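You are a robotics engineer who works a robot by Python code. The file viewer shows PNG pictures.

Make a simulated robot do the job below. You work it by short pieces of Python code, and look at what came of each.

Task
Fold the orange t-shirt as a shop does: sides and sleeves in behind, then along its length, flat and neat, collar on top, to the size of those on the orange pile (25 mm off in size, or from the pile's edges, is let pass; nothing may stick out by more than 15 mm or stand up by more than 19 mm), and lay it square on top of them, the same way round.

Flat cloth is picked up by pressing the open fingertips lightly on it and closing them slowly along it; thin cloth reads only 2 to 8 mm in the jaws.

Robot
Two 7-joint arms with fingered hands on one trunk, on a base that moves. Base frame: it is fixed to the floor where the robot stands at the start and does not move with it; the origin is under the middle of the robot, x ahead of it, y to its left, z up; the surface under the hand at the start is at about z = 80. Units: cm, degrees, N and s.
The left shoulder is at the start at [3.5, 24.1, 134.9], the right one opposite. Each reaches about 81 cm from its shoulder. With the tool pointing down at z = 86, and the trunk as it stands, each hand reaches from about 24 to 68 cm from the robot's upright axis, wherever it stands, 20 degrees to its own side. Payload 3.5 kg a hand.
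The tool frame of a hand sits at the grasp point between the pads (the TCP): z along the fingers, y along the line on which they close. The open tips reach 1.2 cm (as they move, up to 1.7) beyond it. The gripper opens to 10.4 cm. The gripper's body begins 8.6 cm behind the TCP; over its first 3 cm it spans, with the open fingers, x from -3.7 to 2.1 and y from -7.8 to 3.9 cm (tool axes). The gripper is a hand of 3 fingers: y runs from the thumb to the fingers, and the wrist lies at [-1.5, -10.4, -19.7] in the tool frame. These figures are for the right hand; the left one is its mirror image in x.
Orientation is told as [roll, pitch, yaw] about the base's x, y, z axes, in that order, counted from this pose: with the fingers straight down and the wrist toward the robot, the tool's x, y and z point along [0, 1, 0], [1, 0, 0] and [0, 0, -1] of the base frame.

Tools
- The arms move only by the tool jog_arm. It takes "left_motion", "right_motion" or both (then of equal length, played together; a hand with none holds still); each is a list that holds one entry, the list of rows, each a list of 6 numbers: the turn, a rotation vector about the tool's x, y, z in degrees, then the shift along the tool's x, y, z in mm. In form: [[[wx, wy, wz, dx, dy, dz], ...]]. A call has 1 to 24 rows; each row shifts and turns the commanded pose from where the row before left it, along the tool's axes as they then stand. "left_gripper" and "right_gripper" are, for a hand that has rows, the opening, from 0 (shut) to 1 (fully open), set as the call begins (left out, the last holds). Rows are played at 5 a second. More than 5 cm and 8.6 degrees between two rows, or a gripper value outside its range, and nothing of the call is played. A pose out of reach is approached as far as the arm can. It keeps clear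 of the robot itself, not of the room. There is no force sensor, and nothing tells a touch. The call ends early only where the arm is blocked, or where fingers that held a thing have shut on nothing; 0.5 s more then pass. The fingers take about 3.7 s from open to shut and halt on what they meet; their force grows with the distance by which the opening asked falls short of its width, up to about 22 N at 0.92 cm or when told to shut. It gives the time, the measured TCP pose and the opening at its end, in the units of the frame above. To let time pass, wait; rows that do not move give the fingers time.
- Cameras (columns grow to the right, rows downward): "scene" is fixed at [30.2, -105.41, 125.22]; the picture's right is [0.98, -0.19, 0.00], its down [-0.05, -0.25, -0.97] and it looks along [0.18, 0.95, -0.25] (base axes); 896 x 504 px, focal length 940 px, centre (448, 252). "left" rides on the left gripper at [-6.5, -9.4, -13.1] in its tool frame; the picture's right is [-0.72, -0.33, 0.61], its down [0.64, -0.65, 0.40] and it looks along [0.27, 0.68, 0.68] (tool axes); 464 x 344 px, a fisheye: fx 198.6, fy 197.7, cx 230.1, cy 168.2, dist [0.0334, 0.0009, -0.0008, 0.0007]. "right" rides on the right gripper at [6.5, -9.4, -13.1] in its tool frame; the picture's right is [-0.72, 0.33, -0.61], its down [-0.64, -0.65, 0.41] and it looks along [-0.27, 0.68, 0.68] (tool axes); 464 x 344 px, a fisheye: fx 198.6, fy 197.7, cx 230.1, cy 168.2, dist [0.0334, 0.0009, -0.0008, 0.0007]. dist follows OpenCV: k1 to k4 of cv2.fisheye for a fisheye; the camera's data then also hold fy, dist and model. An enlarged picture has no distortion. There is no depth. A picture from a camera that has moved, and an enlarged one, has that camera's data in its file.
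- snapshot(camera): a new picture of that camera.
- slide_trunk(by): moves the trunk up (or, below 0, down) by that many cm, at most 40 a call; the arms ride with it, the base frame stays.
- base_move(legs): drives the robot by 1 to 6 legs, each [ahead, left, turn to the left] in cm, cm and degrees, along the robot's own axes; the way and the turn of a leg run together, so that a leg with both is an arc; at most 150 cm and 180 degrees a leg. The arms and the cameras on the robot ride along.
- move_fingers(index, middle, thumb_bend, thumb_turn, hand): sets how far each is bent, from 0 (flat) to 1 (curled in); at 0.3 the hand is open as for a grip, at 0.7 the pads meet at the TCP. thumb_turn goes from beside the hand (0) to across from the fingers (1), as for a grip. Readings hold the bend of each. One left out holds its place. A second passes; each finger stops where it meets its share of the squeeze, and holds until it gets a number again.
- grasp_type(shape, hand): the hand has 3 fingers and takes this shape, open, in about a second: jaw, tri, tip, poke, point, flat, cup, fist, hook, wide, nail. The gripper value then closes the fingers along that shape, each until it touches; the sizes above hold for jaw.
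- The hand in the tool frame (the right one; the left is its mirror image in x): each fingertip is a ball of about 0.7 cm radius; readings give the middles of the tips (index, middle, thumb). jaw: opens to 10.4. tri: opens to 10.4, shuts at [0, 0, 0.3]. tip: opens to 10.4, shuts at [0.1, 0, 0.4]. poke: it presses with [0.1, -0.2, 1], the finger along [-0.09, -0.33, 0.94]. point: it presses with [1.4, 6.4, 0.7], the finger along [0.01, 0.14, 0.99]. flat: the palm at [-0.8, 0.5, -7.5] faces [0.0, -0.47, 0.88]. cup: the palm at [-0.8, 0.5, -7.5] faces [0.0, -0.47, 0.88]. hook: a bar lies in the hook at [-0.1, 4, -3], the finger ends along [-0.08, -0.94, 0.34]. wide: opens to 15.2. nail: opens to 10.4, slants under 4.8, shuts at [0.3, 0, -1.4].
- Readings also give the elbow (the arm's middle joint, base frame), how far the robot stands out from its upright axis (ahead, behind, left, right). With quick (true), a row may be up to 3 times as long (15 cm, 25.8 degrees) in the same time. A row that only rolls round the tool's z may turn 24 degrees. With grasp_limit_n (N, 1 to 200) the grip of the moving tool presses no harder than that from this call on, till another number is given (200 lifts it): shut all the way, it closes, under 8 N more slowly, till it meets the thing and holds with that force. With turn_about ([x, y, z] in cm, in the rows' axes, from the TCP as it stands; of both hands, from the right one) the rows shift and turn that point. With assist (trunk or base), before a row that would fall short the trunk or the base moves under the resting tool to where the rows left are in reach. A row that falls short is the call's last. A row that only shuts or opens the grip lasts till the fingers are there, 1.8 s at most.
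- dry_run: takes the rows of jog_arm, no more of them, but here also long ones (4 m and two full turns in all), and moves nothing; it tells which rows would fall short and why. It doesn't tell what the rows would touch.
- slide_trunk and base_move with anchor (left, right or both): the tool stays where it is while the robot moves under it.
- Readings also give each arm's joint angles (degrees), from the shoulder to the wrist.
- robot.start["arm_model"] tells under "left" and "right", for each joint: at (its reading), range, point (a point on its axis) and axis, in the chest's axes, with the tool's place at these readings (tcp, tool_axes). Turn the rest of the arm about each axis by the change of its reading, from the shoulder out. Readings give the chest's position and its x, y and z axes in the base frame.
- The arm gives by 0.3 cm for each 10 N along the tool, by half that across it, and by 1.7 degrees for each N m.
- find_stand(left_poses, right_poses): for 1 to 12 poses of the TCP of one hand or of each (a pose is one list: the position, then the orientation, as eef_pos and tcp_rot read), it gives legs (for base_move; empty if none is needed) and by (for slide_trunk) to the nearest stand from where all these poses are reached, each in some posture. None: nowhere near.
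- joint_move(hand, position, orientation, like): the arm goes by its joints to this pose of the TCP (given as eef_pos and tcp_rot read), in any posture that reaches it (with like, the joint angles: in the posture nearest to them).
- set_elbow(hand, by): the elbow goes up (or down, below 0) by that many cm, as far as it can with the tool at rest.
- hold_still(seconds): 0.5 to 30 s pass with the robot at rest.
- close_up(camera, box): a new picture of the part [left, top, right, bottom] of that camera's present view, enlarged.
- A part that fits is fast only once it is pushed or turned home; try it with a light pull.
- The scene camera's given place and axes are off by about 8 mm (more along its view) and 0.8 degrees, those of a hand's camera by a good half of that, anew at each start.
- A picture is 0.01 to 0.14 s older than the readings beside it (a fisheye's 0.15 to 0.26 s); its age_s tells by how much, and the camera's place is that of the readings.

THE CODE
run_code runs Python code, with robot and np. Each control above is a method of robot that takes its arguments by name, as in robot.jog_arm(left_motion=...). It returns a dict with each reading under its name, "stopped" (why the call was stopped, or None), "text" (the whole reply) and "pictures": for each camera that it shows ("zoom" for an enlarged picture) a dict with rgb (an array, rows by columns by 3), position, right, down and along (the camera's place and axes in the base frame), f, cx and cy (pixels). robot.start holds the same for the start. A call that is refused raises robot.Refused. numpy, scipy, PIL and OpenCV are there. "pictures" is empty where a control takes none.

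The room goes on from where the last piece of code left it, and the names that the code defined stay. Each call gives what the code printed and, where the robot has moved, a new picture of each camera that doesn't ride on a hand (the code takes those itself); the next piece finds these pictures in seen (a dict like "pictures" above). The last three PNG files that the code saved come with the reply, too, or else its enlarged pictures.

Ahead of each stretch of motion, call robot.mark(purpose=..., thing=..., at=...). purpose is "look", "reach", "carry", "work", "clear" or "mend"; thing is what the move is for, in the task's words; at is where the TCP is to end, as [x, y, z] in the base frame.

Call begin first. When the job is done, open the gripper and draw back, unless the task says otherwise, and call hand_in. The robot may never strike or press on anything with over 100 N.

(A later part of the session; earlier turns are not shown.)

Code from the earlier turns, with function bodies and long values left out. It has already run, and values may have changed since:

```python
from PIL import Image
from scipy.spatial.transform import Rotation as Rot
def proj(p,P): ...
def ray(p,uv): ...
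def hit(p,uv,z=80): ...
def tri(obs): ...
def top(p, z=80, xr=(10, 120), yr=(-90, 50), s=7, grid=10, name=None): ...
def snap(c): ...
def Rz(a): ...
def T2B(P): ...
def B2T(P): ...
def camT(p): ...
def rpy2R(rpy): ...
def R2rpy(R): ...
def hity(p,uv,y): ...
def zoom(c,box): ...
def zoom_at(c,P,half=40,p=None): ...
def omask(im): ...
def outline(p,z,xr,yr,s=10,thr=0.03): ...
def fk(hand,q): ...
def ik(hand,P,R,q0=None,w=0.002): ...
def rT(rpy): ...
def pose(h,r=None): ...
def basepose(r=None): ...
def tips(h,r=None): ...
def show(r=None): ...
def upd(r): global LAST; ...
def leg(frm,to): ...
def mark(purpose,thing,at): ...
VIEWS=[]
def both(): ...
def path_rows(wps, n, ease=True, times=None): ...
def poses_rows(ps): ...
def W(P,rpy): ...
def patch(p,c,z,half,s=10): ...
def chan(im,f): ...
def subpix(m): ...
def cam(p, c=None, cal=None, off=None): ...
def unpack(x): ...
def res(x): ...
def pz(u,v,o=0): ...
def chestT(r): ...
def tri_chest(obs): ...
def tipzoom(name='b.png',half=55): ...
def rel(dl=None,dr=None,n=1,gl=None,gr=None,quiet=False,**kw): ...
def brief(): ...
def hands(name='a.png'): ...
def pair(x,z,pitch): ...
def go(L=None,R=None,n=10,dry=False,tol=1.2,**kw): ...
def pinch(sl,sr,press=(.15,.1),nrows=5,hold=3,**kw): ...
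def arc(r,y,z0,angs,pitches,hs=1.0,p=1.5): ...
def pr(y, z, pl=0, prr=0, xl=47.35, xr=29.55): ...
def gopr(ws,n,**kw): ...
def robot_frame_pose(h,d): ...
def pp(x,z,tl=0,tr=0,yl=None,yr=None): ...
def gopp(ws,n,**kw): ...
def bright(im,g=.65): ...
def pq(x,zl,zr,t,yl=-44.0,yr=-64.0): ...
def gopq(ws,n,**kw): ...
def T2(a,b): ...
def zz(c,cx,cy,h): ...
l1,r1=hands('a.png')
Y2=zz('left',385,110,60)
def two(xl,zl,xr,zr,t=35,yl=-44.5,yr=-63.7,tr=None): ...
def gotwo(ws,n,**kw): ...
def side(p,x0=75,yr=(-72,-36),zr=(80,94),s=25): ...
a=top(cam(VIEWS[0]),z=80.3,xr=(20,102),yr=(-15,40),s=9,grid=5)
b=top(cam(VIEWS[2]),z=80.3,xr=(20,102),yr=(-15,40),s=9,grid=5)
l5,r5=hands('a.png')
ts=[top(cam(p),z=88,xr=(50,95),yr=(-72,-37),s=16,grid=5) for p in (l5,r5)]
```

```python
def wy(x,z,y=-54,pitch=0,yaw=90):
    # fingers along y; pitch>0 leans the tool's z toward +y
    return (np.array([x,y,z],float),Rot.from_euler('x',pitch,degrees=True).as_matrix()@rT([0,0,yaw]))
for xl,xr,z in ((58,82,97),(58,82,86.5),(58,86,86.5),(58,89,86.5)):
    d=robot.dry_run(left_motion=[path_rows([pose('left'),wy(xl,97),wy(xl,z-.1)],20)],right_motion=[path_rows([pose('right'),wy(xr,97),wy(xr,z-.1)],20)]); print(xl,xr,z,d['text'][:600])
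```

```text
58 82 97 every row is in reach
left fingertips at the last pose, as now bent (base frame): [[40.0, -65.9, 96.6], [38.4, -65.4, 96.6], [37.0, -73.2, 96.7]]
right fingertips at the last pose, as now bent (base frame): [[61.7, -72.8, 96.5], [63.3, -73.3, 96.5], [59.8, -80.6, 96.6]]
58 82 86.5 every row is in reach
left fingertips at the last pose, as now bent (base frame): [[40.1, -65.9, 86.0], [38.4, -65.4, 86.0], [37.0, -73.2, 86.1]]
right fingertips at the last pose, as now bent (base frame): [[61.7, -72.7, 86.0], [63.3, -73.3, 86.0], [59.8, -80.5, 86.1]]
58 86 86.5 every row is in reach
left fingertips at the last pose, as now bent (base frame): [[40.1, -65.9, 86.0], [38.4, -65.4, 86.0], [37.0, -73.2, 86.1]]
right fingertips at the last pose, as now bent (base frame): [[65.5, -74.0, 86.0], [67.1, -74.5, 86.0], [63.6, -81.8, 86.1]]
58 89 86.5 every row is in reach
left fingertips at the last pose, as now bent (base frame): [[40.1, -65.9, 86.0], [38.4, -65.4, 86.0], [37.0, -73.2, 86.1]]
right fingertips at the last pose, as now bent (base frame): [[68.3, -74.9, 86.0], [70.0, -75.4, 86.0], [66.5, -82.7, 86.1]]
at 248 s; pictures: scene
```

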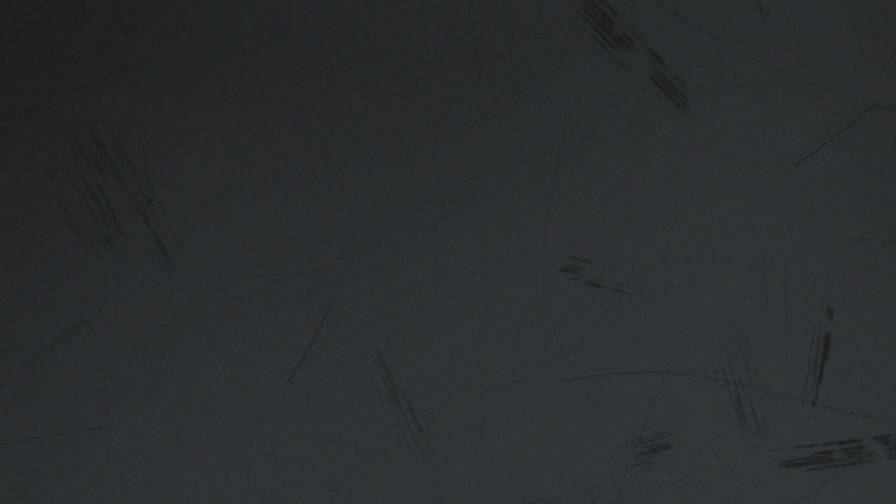

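```python
mark('reach','orange t-shirt, to smooth it flat',[70,-54,98])
go(L=[wy(57.5,98)],R=[wy(82,98)],n=16,gl=1,gr=1); brief()
upd(robot.grasp_type(shape='wide',hand='left')); upd(robot.grasp_type(shape='wide',hand='right')); brief()
print(tips('left').round(2),tips('right').round(2))
l6,r6=hands('a.png')
ts=[top(cam(p),z=88,xr=(50,95),yr=(-72,-37),s=18,grid=5) for p in (l6,r6)]
Image.fromarray(np.hstack(ts)).save('b.png')
```

```text
t 251.6 stopped None base [ 67.1 -96.6  89.9] chest [ 67.2 -92.  120.9] bow 7.2 trunk [-30.3, 45.1]
  left [ 57.48 -54.04  98.01] [-0.1 -0.1 89.8] open 10.3 elbow [ 30. -66. 107.] q [66, 31, -64, 133, 34, -110, 77]
  right [ 81.95 -53.84  98.03] [-0.   0.1 90.3] open 9.82 elbow [111. -68. 115.] q [82, 46, -80, 136, 44, -94, 84]
left cmd [ 57.5 -54.   98. ] at [ 57.48 -54.04  98.01] [-0.1 -0.1 89.8] open 10.3 tipz [96.99 96.89 97.12] bend [0.31, 0.3, 0.3, 0.97] None
right cmd [ 82. -54.  98.] at [ 81.95 -53.84  98.03] [-0.   0.1 90.3] open 9.82 tipz [97.04 96.89 97.08] bend [0.31, 0.3, 0.33, 0.97] None
left cmd [ 57.5 -54.   98. ] at [ 57.48 -54.04  98.01] [-0.1 -0.1 89.8] open 15.16 tipz [98.73 98.61 98.72] bend [0.14, 0.16, 0.0, 1.0] None
right cmd [ 82. -54.  98.] at [ 81.94 -53.84  98.03] [-0.   0.1 90.3] open 15.04 tipz [98.77 98.52 98.72] bend [0.15, 0.16, 0.0, 1.0] None
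[[ 58.09 -45.7   99.43]
 [ 56.43 -45.67  99.31]
 [ 57.44 -62.45  99.42]] [[ 81.31 -45.65  99.47]
 [ 83.03 -45.62  99.22]
 [ 81.99 -62.15  99.42]]
at 253 s; pictures: scene, a.png, b.png
```

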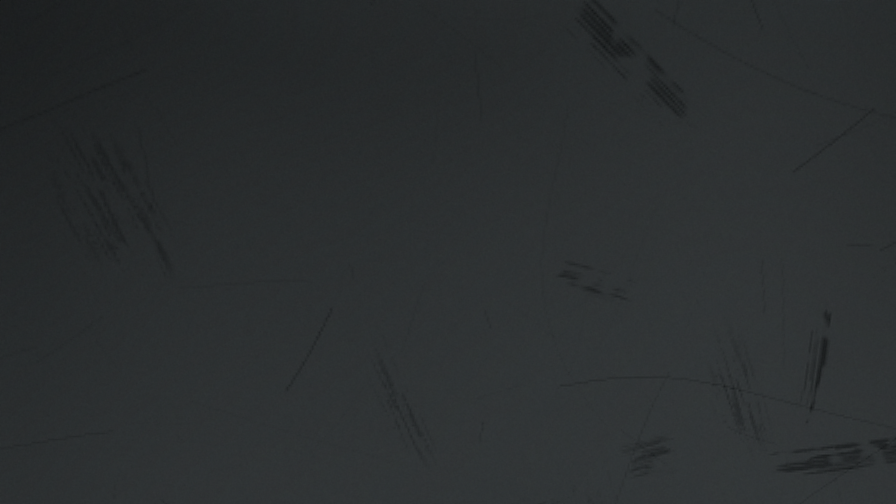

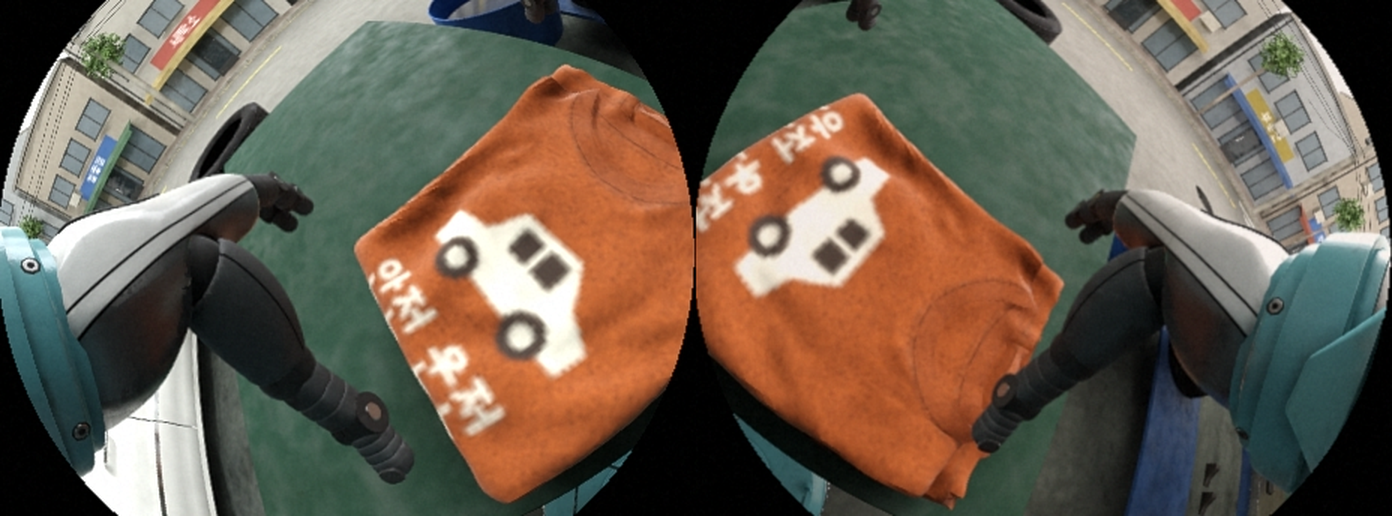

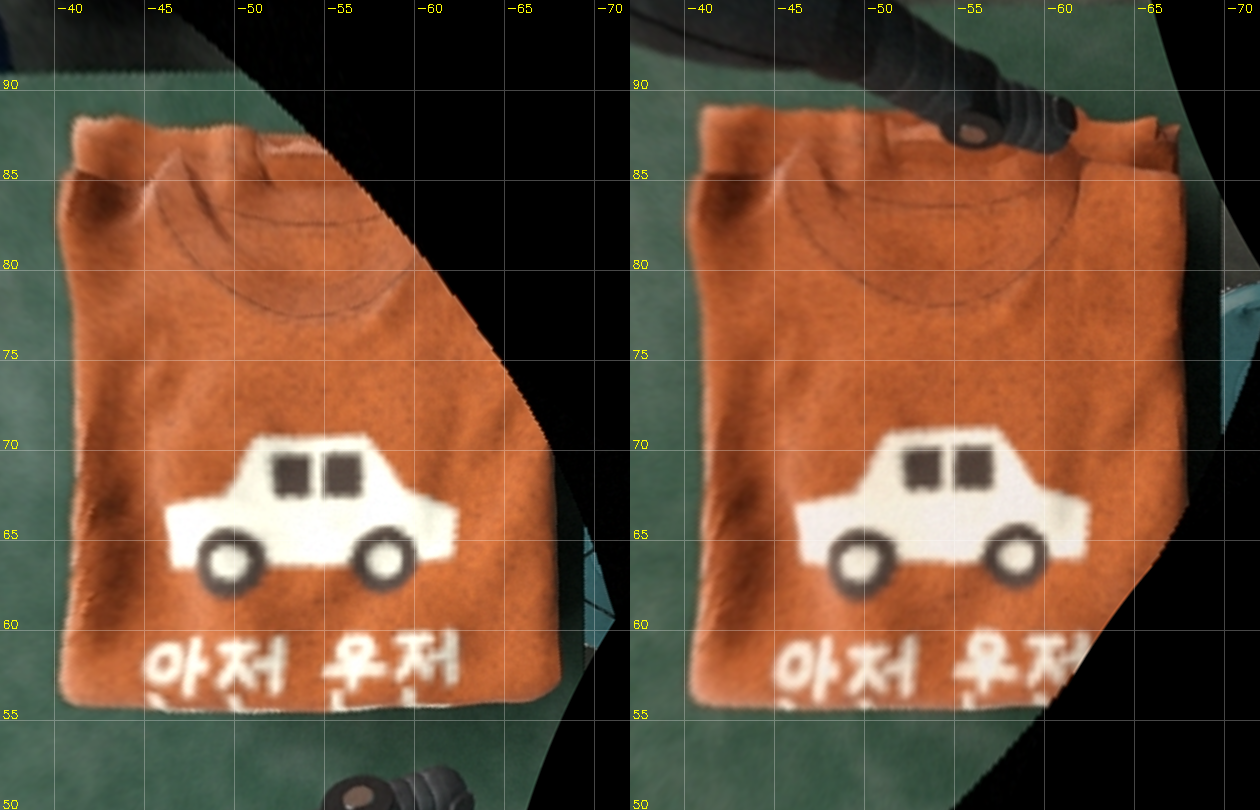

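```python
mark('work','top half of the orange t-shirt, slid over the hem',[70,-54,86.3])
go(L=[wy(60,92),wy(60,86.3)],R=[wy(80.5,92),wy(80.5,86.4)],n=9); brief()
print(tips('left').round(2),tips('right').round(2))
l7,r7=hands('a.png')
ts=[top(cam(p),z=87.5,xr=(50,95),yr=(-72,-37),s=18,grid=5) for p in (l7,r7)]
Image.fromarray(np.hstack(ts)).save('b.png')
```

```text
t 255.6 stopped None base [ 67.1 -96.6  89.9] chest [ 67.2 -92.  120.9] bow 7.1 trunk [-30.3, 45.1]
  left [ 60.06 -54.01  86.37] [ 0.   0.  90.4] open 15.16 elbow [ 31. -68. 104.] q [58, 29, -80, 122, 18, -96, 83]
  right [ 80.48 -54.02  86.45] [-0.1 -0.1 90. ] open 15.1 elbow [109. -69. 109.] q [69, 42, -92, 128, 24, -85, 89]
left cmd [ 60.  -54.   86.3] at [ 60.06 -54.01  86.37] [ 0.   0.  90.4] open 15.16 tipz [87.07 86.96 87.09] bend [0.14, 0.16, 0.0, 1.0] None
right cmd [ 80.5 -54.   86.4] at [ 80.48 -54.02  86.45] [-0.1 -0.1 90. ] open 15.1 tipz [87.12 87.06 87.27] bend [0.14, 0.16, 0.0, 1.0] None
[[ 60.58 -45.67  87.77]
 [ 58.92 -45.65  87.66]
 [ 60.1  -62.42  87.79]] [[ 79.82 -45.74  87.82]
 [ 81.57 -45.76  87.76]
 [ 80.44 -62.4   87.97]]
at 256 s; pictures: scene, a.png, b.png
```

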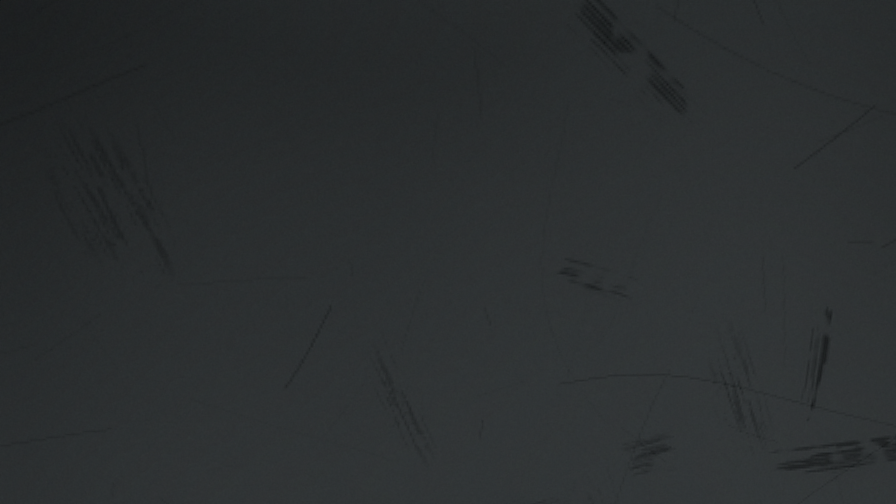

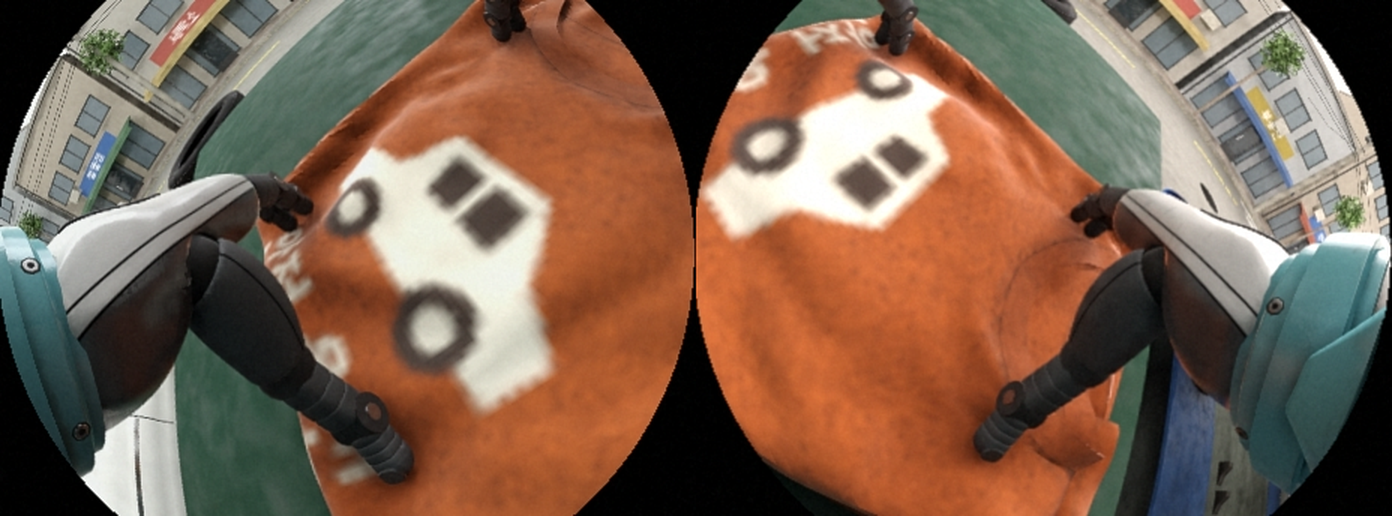

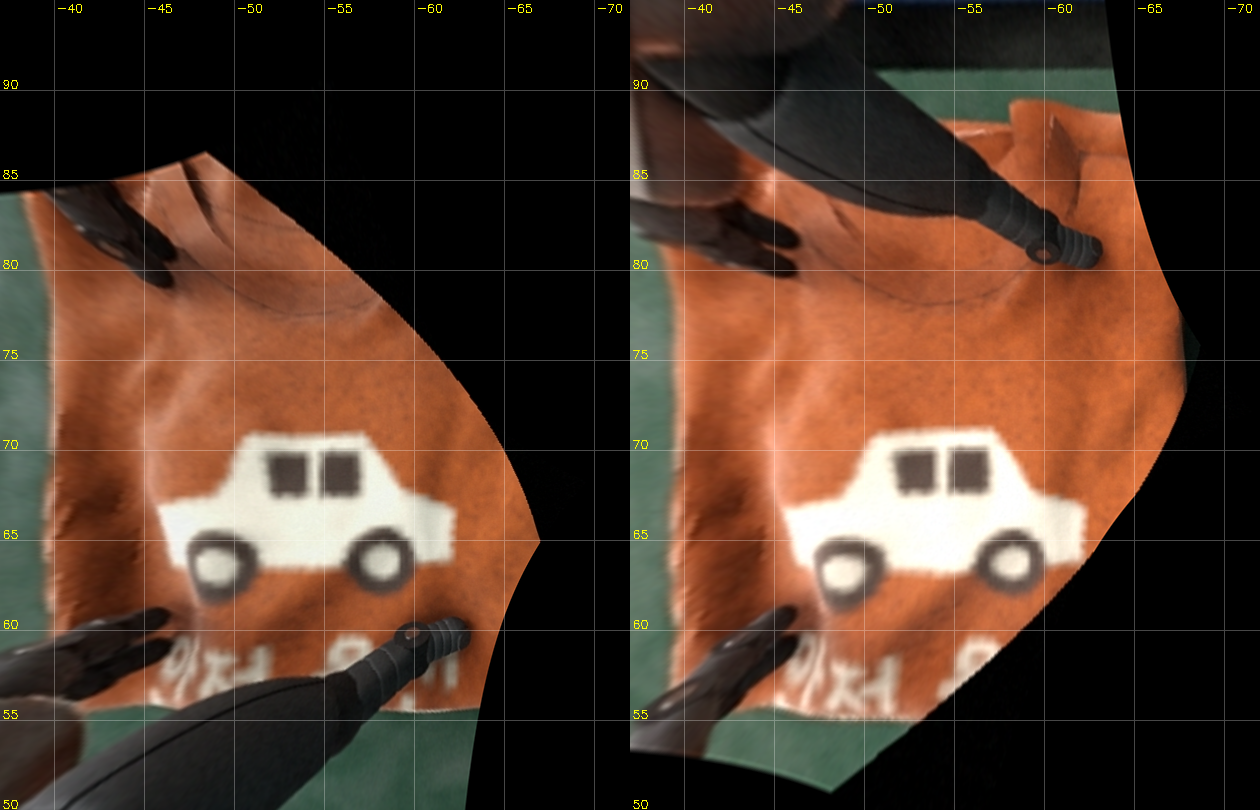

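```python
go(L=[wy(61.5,86.3)],R=[wy(82,86.4)],n=5); brief()
l8,r8=hands('a.png')
ts=[top(cam(p),z=87.5,xr=(50,95),yr=(-72,-37),s=18,grid=5) for p in (l8,r8)]
Image.fromarray(np.hstack(ts)).save('b.png')
ts=[top(cam(p),z=87.5,xr=(78,93),yr=(-68,-50),s=36,grid=2) for p in (r7,r8)]
Image.fromarray(np.hstack(ts)).save('c.png')
```

```text
t 257.2 stopped None base [ 67.1 -96.6  89.9] chest [ 67.2 -92.  120.9] bow 7.2 trunk [-30.3, 45.1]
  left [ 61.53 -53.99  86.29] [ 0.   0.  89.9] open 15.18 elbow [ 32. -67. 103.] q [59, 26, -81, 120, 19, -96, 84]
  right [ 81.97 -53.97  86.32] [ 0.  -0.1 90.1] open 15.16 elbow [111. -69. 110.] q [70, 45, -93, 128, 24, -83, 89]
left cmd [ 61.5 -54.   86.3] at [ 61.53 -53.99  86.29] [ 0.   0.  89.9] open 15.18 tipz [86.99 86.88 87.01] bend [0.14, 0.16, 0.0, 1.0] None
right cmd [ 82.  -54.   86.4] at [ 81.97 -53.97  86.32] [ 0.  -0.1 90.1] open 15.16 tipz [86.99 86.99 87.14] bend [0.14, 0.16, 0.0, 1.0] None
at 257 s; pictures: scene, a.png, b.png, c.png
```

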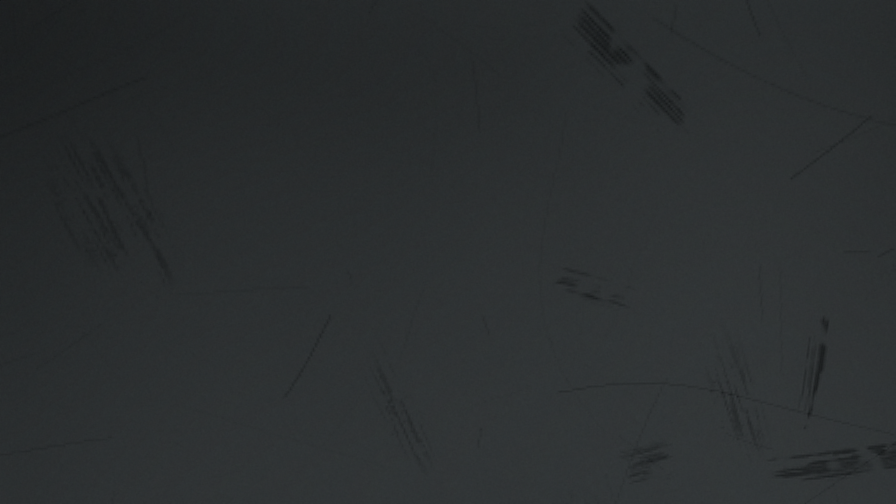

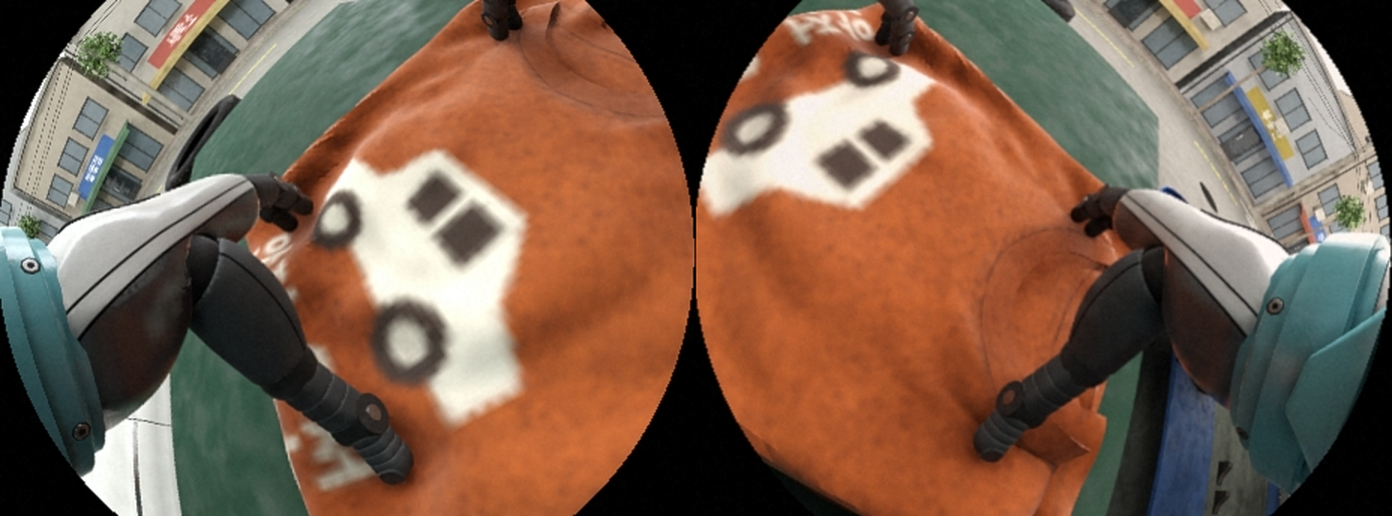

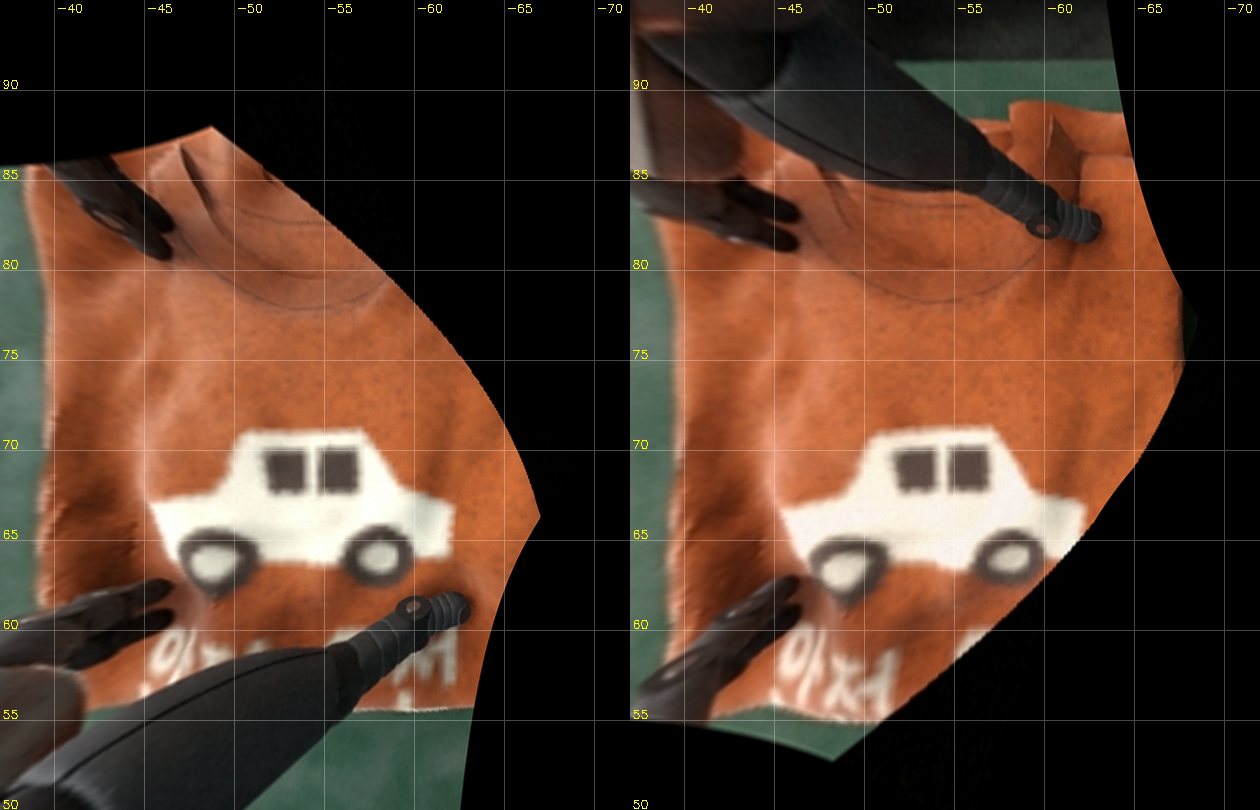

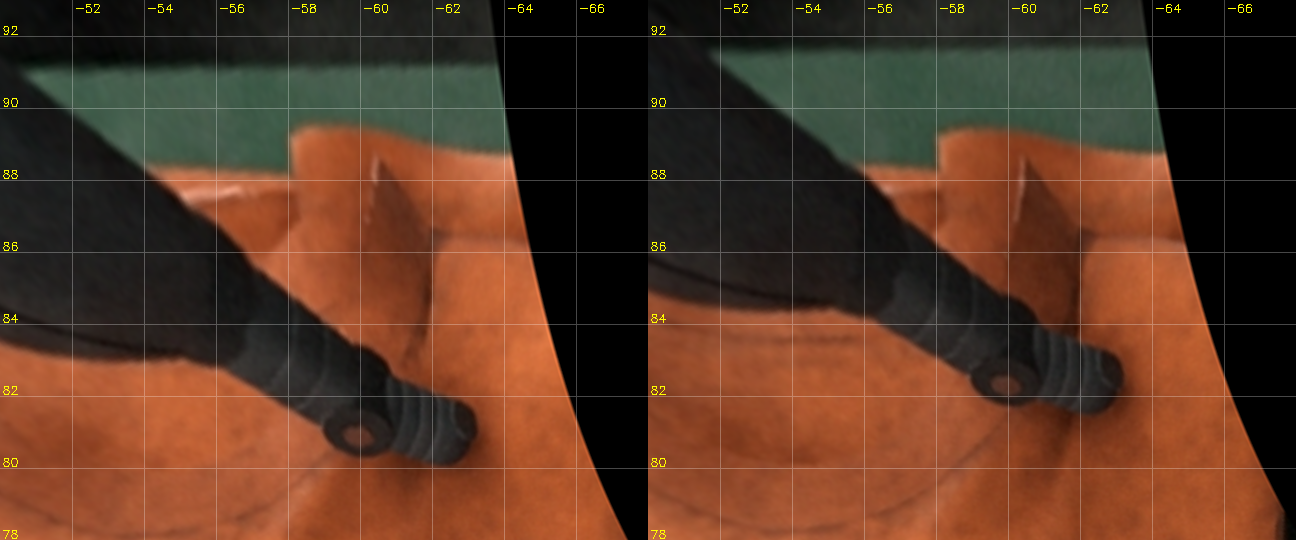

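```python
go(L=[wy(61.5,85.9),wy(62.8,85.9)],R=[wy(82,85.95),wy(83.3,85.95)],n=7,times=[0,2,7],ease=False,fromcmd=True); brief()
print(tips('left').round(2),tips('right').round(2))
l9,r9=hands('a.png')
ts=[top(cam(p),z=87.5,xr=(50,95),yr=(-72,-37),s=18,grid=5) for p in (l9,r9)]
Image.fromarray(np.hstack(ts)).save('b.png')
ts=[top(cam(p),z=87.5,xr=(78,93),yr=(-68,-50),s=36,grid=2) for p in (r8,r9)]
Image.fromarray(np.hstack(ts)).save('c.png')
```

```text
t 259.7 stopped None base [ 67.1 -96.6  89.9] chest [ 67.1 -92.  120.9] bow 7.2 trunk [-30.3, 45.1]
  left [ 62.71 -53.96  85.98] [-0.  -0.1 89.9] open 15.2 elbow [ 33. -67. 103.] q [58, 24, -81, 118, 18, -96, 84]
  right [ 83.22 -53.96  85.98] [-0.  -0.2 90.2] open 15.1 elbow [112. -70. 110.] q [69, 48, -93, 129, 23, -81, 88]
left cmd [ 62.8 -54.   85.9] at [ 62.71 -53.96  85.98] [-0.  -0.1 89.9] open 15.2 tipz [86.87 86.72 86.8 ] bend [0.15, 0.16, 0.0, 1.0] None
right cmd [ 83.3  -54.    85.95] at [ 83.22 -53.96  85.98] [-0.  -0.2 90.2] open 15.1 tipz [86.67 86.59 86.78] bend [0.14, 0.16, 0.0, 1.0] None
[[ 63.28 -45.83  87.57]
 [ 61.56 -45.59  87.42]
 [ 62.55 -62.34  87.5 ]] [[ 82.54 -45.69  87.37]
 [ 84.27 -45.66  87.29]
 [ 83.22 -62.34  87.48]]
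at 260 s; pictures: scene, a.png, b.png, c.png
```

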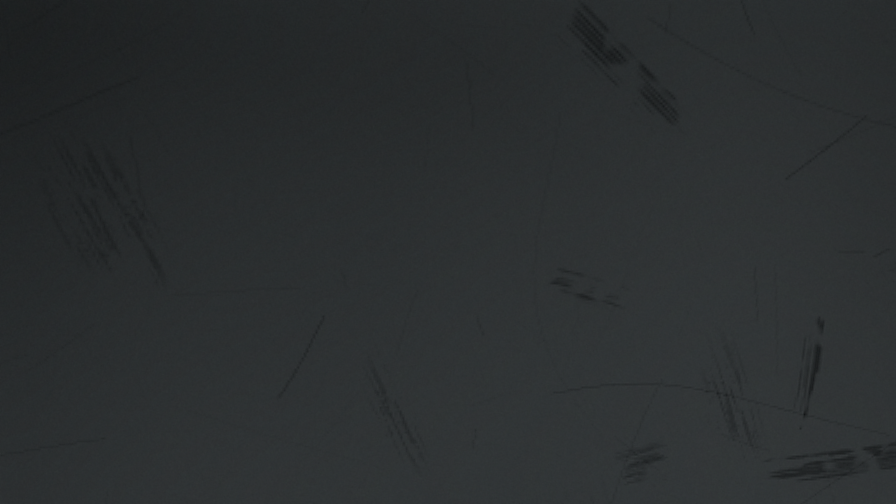

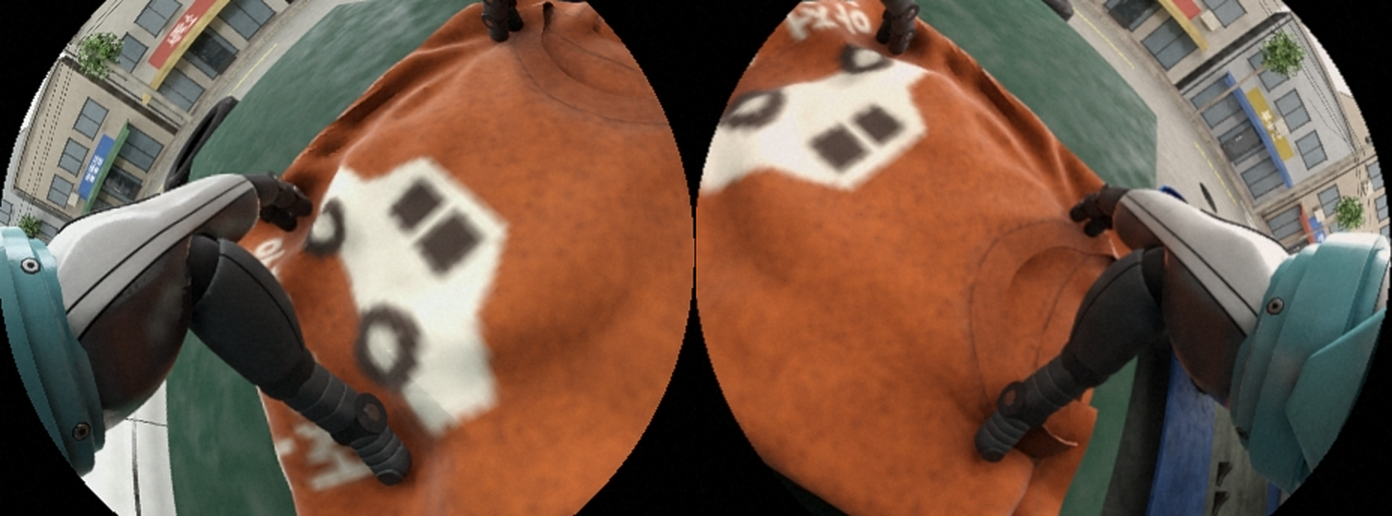

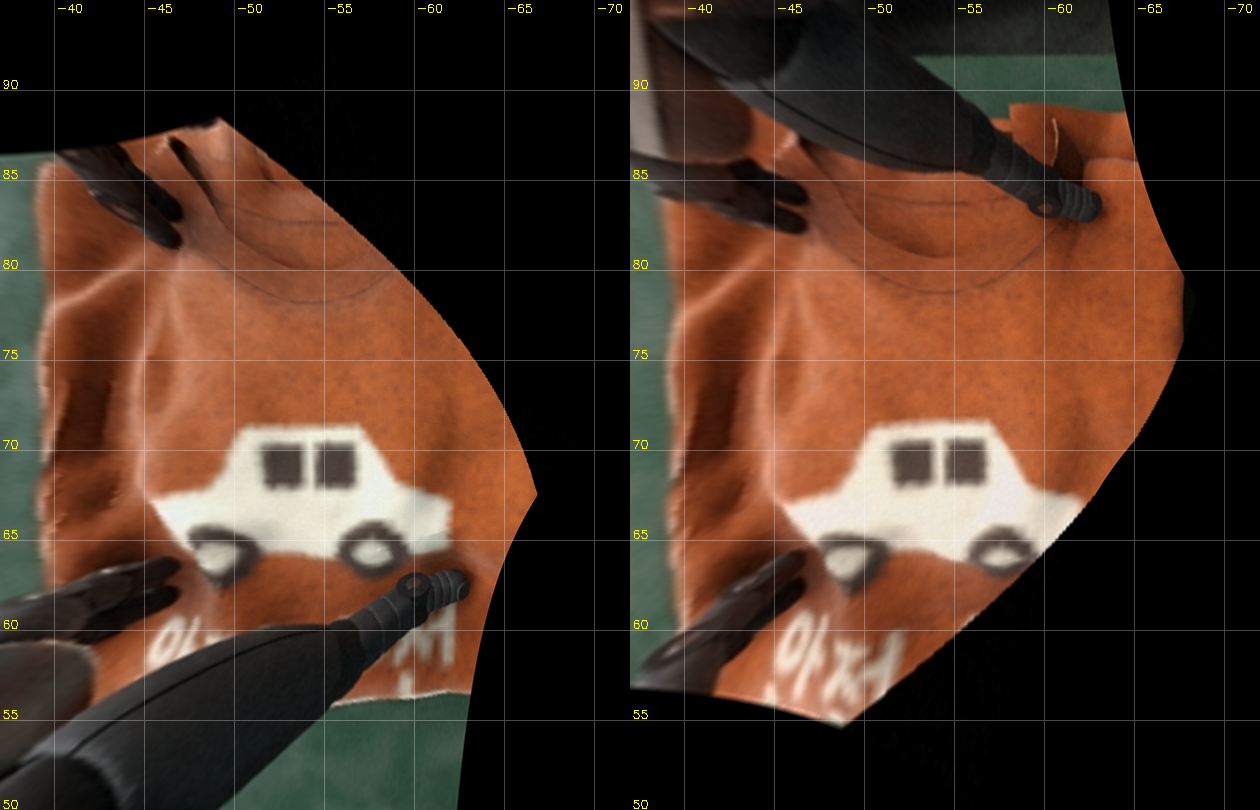

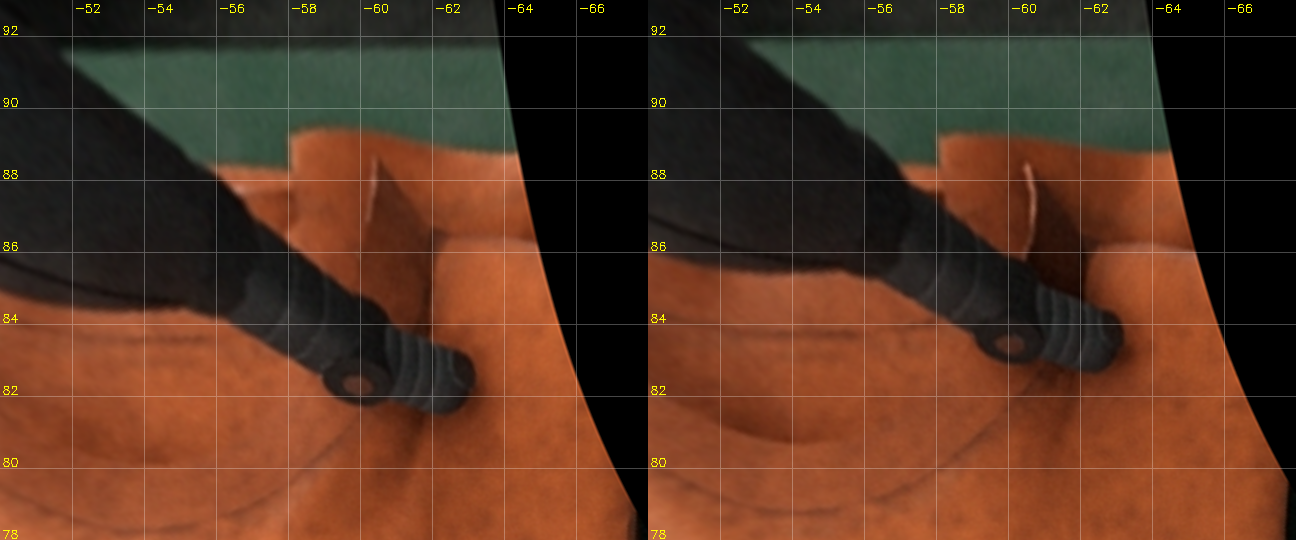

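```python
def up(h,dz): P,R=pose(h); return (P+[0,0,dz],R)
for t in (-35,-25):
  for x,z in ((87,93),(85,87.8),(89,88.5)):
    a,b=pp(x,z,t,t,-43.5,-64.5); a0,b0=pp(87,97,t,t,-43.5,-64.5)
    d=robot.dry_run(left_motion=[path_rows([pose('left'),up('left',8),a0,a],24)],right_motion=[path_rows([pose('right'),up('right',8),b0,b],24)]); print(t,x,z,d['text'][:420].split('left fingertips')[0])
```

```text
-35 87 93 left hand would fall short: row 17, 18, 19, 20, 21, 22, 23 (row 17: joint 2 at its end (1 is at the shoulder); short by 1.9 cm and 6.0 degrees; no clear posture reaches the last pose from here; it does with the base 7.1 cm ahead and -7.1 to the left and the trunk moved by -15.0; with assist the robot looks for a place from which the rows are in reach)

-35 85 87.8 left hand would fall short: row 15, 16, 17, 18, 19, 21, 23 (row 15: joint 2 at its end (1 is at the shoulder); short by 1.2 cm and 3.0 degrees; no clear posture reaches the last pose from here; it does with the base 7.1 cm ahead and -7.1 to the left and the trunk moved by -15.0; with assist the robot looks for a place from which the rows are in reach)

-35 89 88.5 left hand would fall short: row 16, 17, 18, 19, 20, 21, 22, 23 (row 16: joint 2 at its end (1 is at the shoulder); short by 2.0 cm and 6.0 degrees; no clear posture reaches the last pose from here; it does with the base 14.1 cm ahead and -14.1 to the left; with assist the robot looks for a place from which the rows are in reach)

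-25 87 93 left hand would fall short: row 18, 19, 20, 21, 22, 23 (row 18: joint 2 at its end (1 is at the shoulder); short by 1.6 cm and 5.0 degrees; no clear posture reaches the last pose from here; it does with the base 7.1 cm ahead and -7.1 to the left and the trunk moved by -15.0; with assist the robot looks for a place from which the rows are in reach)

-25 85 87.8 left hand would fall short: row 16, 17, 18, 19 (row 16: joint 2 at its end (1 is at the shoulder); short by 1.3 cm and 4.0 degrees; no clear posture reaches the last pose from here; it does with the base 7.1 cm ahead and -7.1 to the left; with assist the robot looks for a place from which the rows are in reach)

-25 89 88.5 left hand would fall short: row 17, 18, 19, 20, 21, 22, 23 (row 17: joint 2 at its end (1 is at the shoulder); short by 2.0 cm and 6.0 degrees; no clear posture reaches the last pose from here; it does with the base 7.1 cm ahead and -7.1 to the left and the trunk moved by -15.0; with assist the robot looks for a place from which the rows are in reach)
at 261 s; pictures: scene
```

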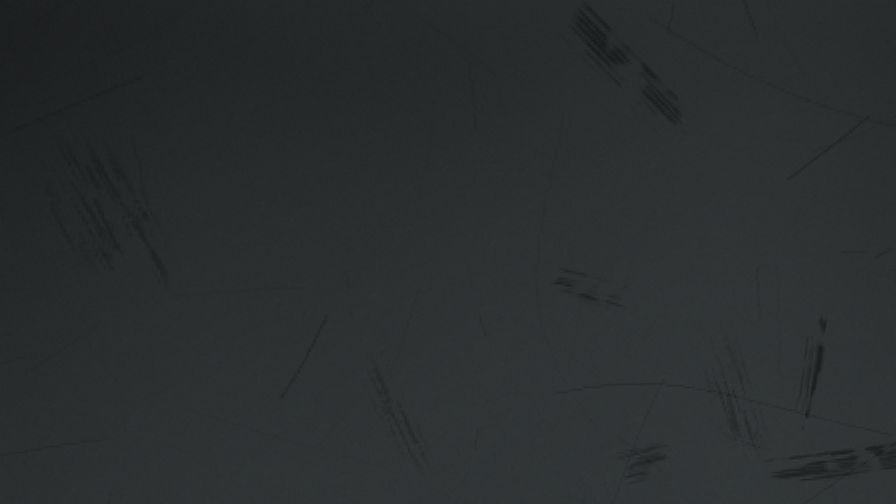

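```python
cy2=cam(Y2)
print('cabinet',hit(cy2,(158,280),0).round(0),hit(cy2,(256,290),0).round(0),hit(cy2,(320,250),0).round(0),'bench leg',hit(cy2,(130,188),0).round(0),hit(cy2,(50,335),0).round(0))
ts=[top(cam(p),z=0,xr=(20,240),yr=(-200,20),s=3,grid=20) for p in (l1,r1)]
Image.fromarray(bright(np.hstack(ts))).save('a.png')
d=robot.dry_run(left_motion=[[[0]*6]]); print([k for k in robot.start.keys()])
print({k:v for k,v in robot.start.items() if 'stand' in k or 'ext' in k or 'out' in k})
```

```text
cabinet [ 189. -158.    0.] [ 131. -158.    0.] [ 126. -179.    0.] bench leg [ 324. -248.    0.] [239. -96.   0.]
['stopped', 'text', 'time_s', 'left_eef_pos', 'left_tcp_rot', 'left_opening', 'left_shape', 'left_bend', 'left_fingertips', 'left_joint angles', 'left_elbow', 'right_eef_pos', 'right_tcp_rot', 'right_opening', 'right_shape', 'right_bend', 'right_fingertips', 'right_joint angles', 'right_elbow', 'trunk travel left (down, up)', 'robot x, y, heading', 'stands out', 'chest position', 'chest axes', 'pictures', 'arm_model']
{'text': 'time_s: 0.0\nleft_eef_pos: [39.59, 10.36, 109.23]\nleft_tcp_rot: [0.0, 0.2, 0.1]\nleft_opening: 10.36\nleft_shape: jaw\nleft_bend: [0.3, 0.3, 0.3, 0.97]\nleft_fingertips: [[-0.66, 5.78, 0.26], [1.13, 5.93, 0.41], [0.05, -5.89, 0.19]]\nleft_joint angles: [20.3, -1.1, -27.8, 131.6, -10.6, -115.0, 21.8]\nleft_elbow: [15.2, 22.1, 107.0]\nright_eef_pos: [41.43, -21.22, 106.96]\nright_tcp_rot: [0.0, 0.0, 0.0]\nright_opening: 10.36\nright_shape: jaw\nright_bend: [0.3, 0.3, 0.3, 0.97]\nright_fingertips: [[0.55, 5.85, 0.25], [-1.1, 5.89, 0.38], [-0.02, -5.93, 0.27]]\nright_joint angles: [25.1, 38.2, -29.0, 132.4, 24.0, -98.0, 44.9]\nright_elbow: [15.3, -41.6, 113.2]\ntrunk travel left (down, up): [-44.4, 31.0]\nrobot x, y, heading: [0.22, 0.1, -0.3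]\nstands out: [49.0, 24.0, 30.0, 49.0]\nchest position: [1.49, -0.0, 135.0]\nchest axes: [[0.9991, 0.0, -0.0413], [0.0, 1.0, 0.0], [0.0413, 0.0, 0.9991]]', 'stands out': [49.0, 24.0, 30.0, 49.0]}
at 261 s; pictures: scene, a.png
```

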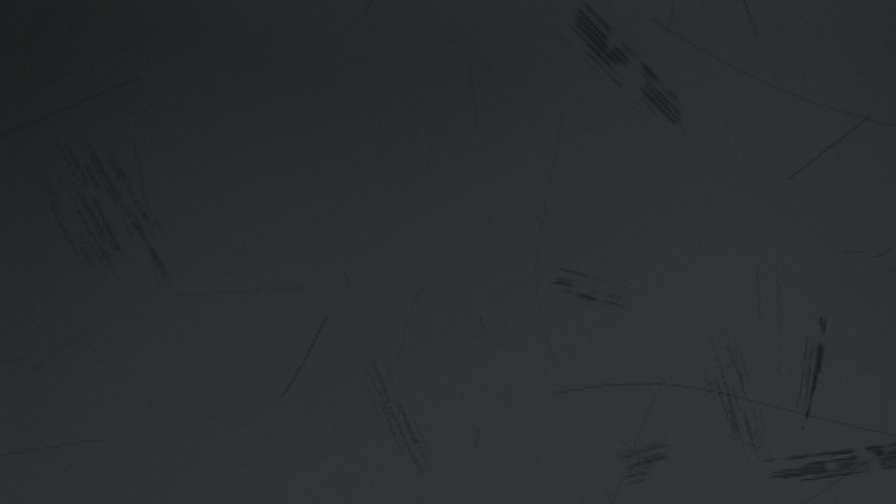

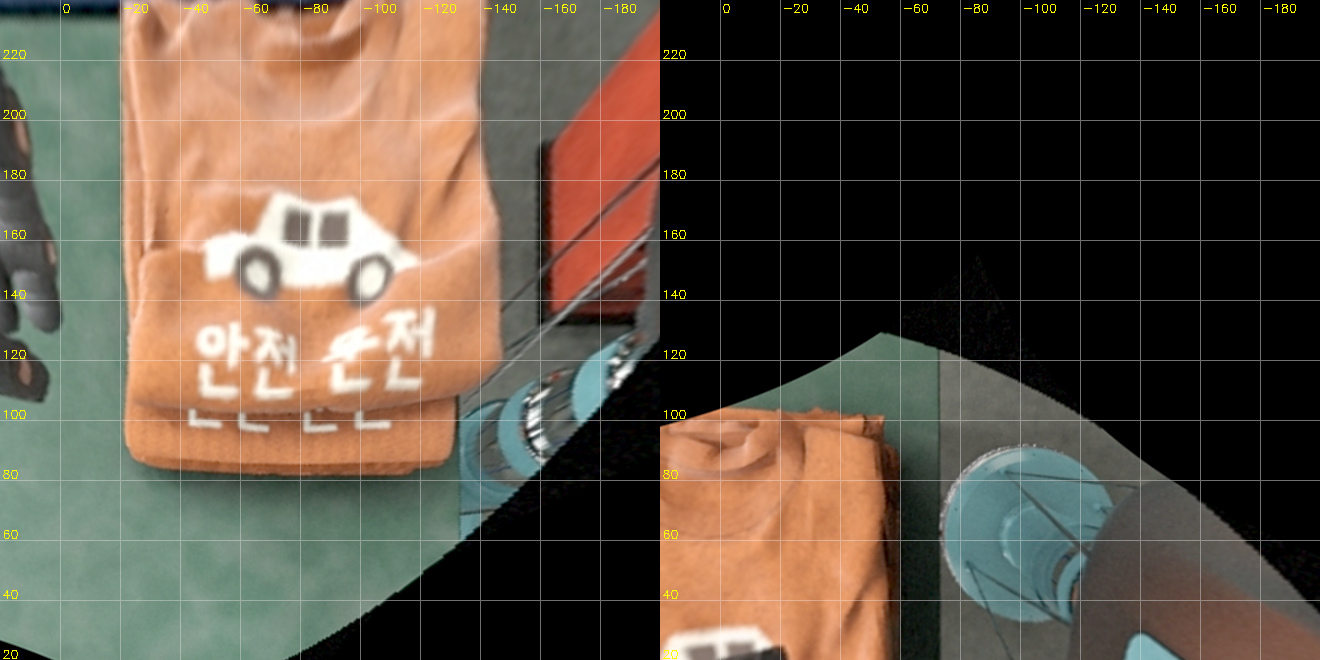

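```python
mark('reach','shoulders of the orange t-shirt',[87,-54,98])
a,b=pp(64,98,-35,-35,-43.5,-64.5)
go(L=[up('left',5),a],R=[up('right',5),b],n=20,times=[0,3,20],gl=.3,gr=.3); brief()
l10,r10=hands('a.png')
r=upd(robot.base_move(legs=[[0,-23,0]])); print(r['stopped'],basepose()); brief()
l11,r11=hands('b.png')
ts=[top(cam(p),z=87.7,xr=(50,95),yr=(-72,-37),s=18,grid=5) for p in (l10,l11)]
Image.fromarray(np.hstack(ts)).save('c.png')
print(tips('left').round(2),tips('right').round(2))
```

```text
t 265.7 stopped None base [ 67.1 -96.6  89.9] chest [ 67.2 -92.  121. ] bow 7.1 trunk [-30.3, 45.1]
  left [ 64.08 -43.58  97.84] [-0.1 35.2  0. ] open 4.44 elbow [ 46. -60. 117.] q [88, 0, -75, 58, 76, -97, -34]
  right [ 64.08 -64.41  97.94] [  0.  -35.1 179.6] open 4.42 elbow [110. -66. 118.] q [94, 43, -115, 128, 51, 2, 20]
left cmd [ 64.  -43.5  98. ] at [ 64.08 -43.58  97.84] [-0.1 35.2  0. ] open 4.44 tipz [95.11 95.04 98.71] bend [0.53, 0.52, 0.53, 1.0] None
right cmd [ 64.  -64.5  98. ] at [ 64.08 -64.41  97.94] [  0.  -35.1 179.6] open 4.42 tipz [98.71 98.68 95.23] bend [0.52, 0.52, 0.53, 1.0] None
None (np.float64(90.31711703542956), np.float64(-96.75106805823138), np.float64(90.0))
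left cmd [ 64.  -43.5  98. ] at [ 86.98 -43.6   97.85] [-0.  35.   0.1] open 4.44 tipz [95.13 95.06 98.71] bend [0.53, 0.52, 0.53, 1.0] None
right cmd [ 64.  -64.5  98. ] at [ 87.02 -64.46  97.93] [ 1.000e-01 -3.510e+01  1.796e+02] open 4.42 tipz [98.7  98.67 95.22] bend [0.52, 0.52, 0.53, 1.0] None
[[ 89.23 -44.19  95.83]
 [ 89.11 -42.48  95.76]
 [ 84.2  -43.66  99.41]] [[ 84.41 -65.08  99.4 ]
 [ 84.33 -63.32  99.37]
 [ 89.42 -64.46  95.92]]
at 268 s; pictures: scene, a.png, b.png, c.png
```

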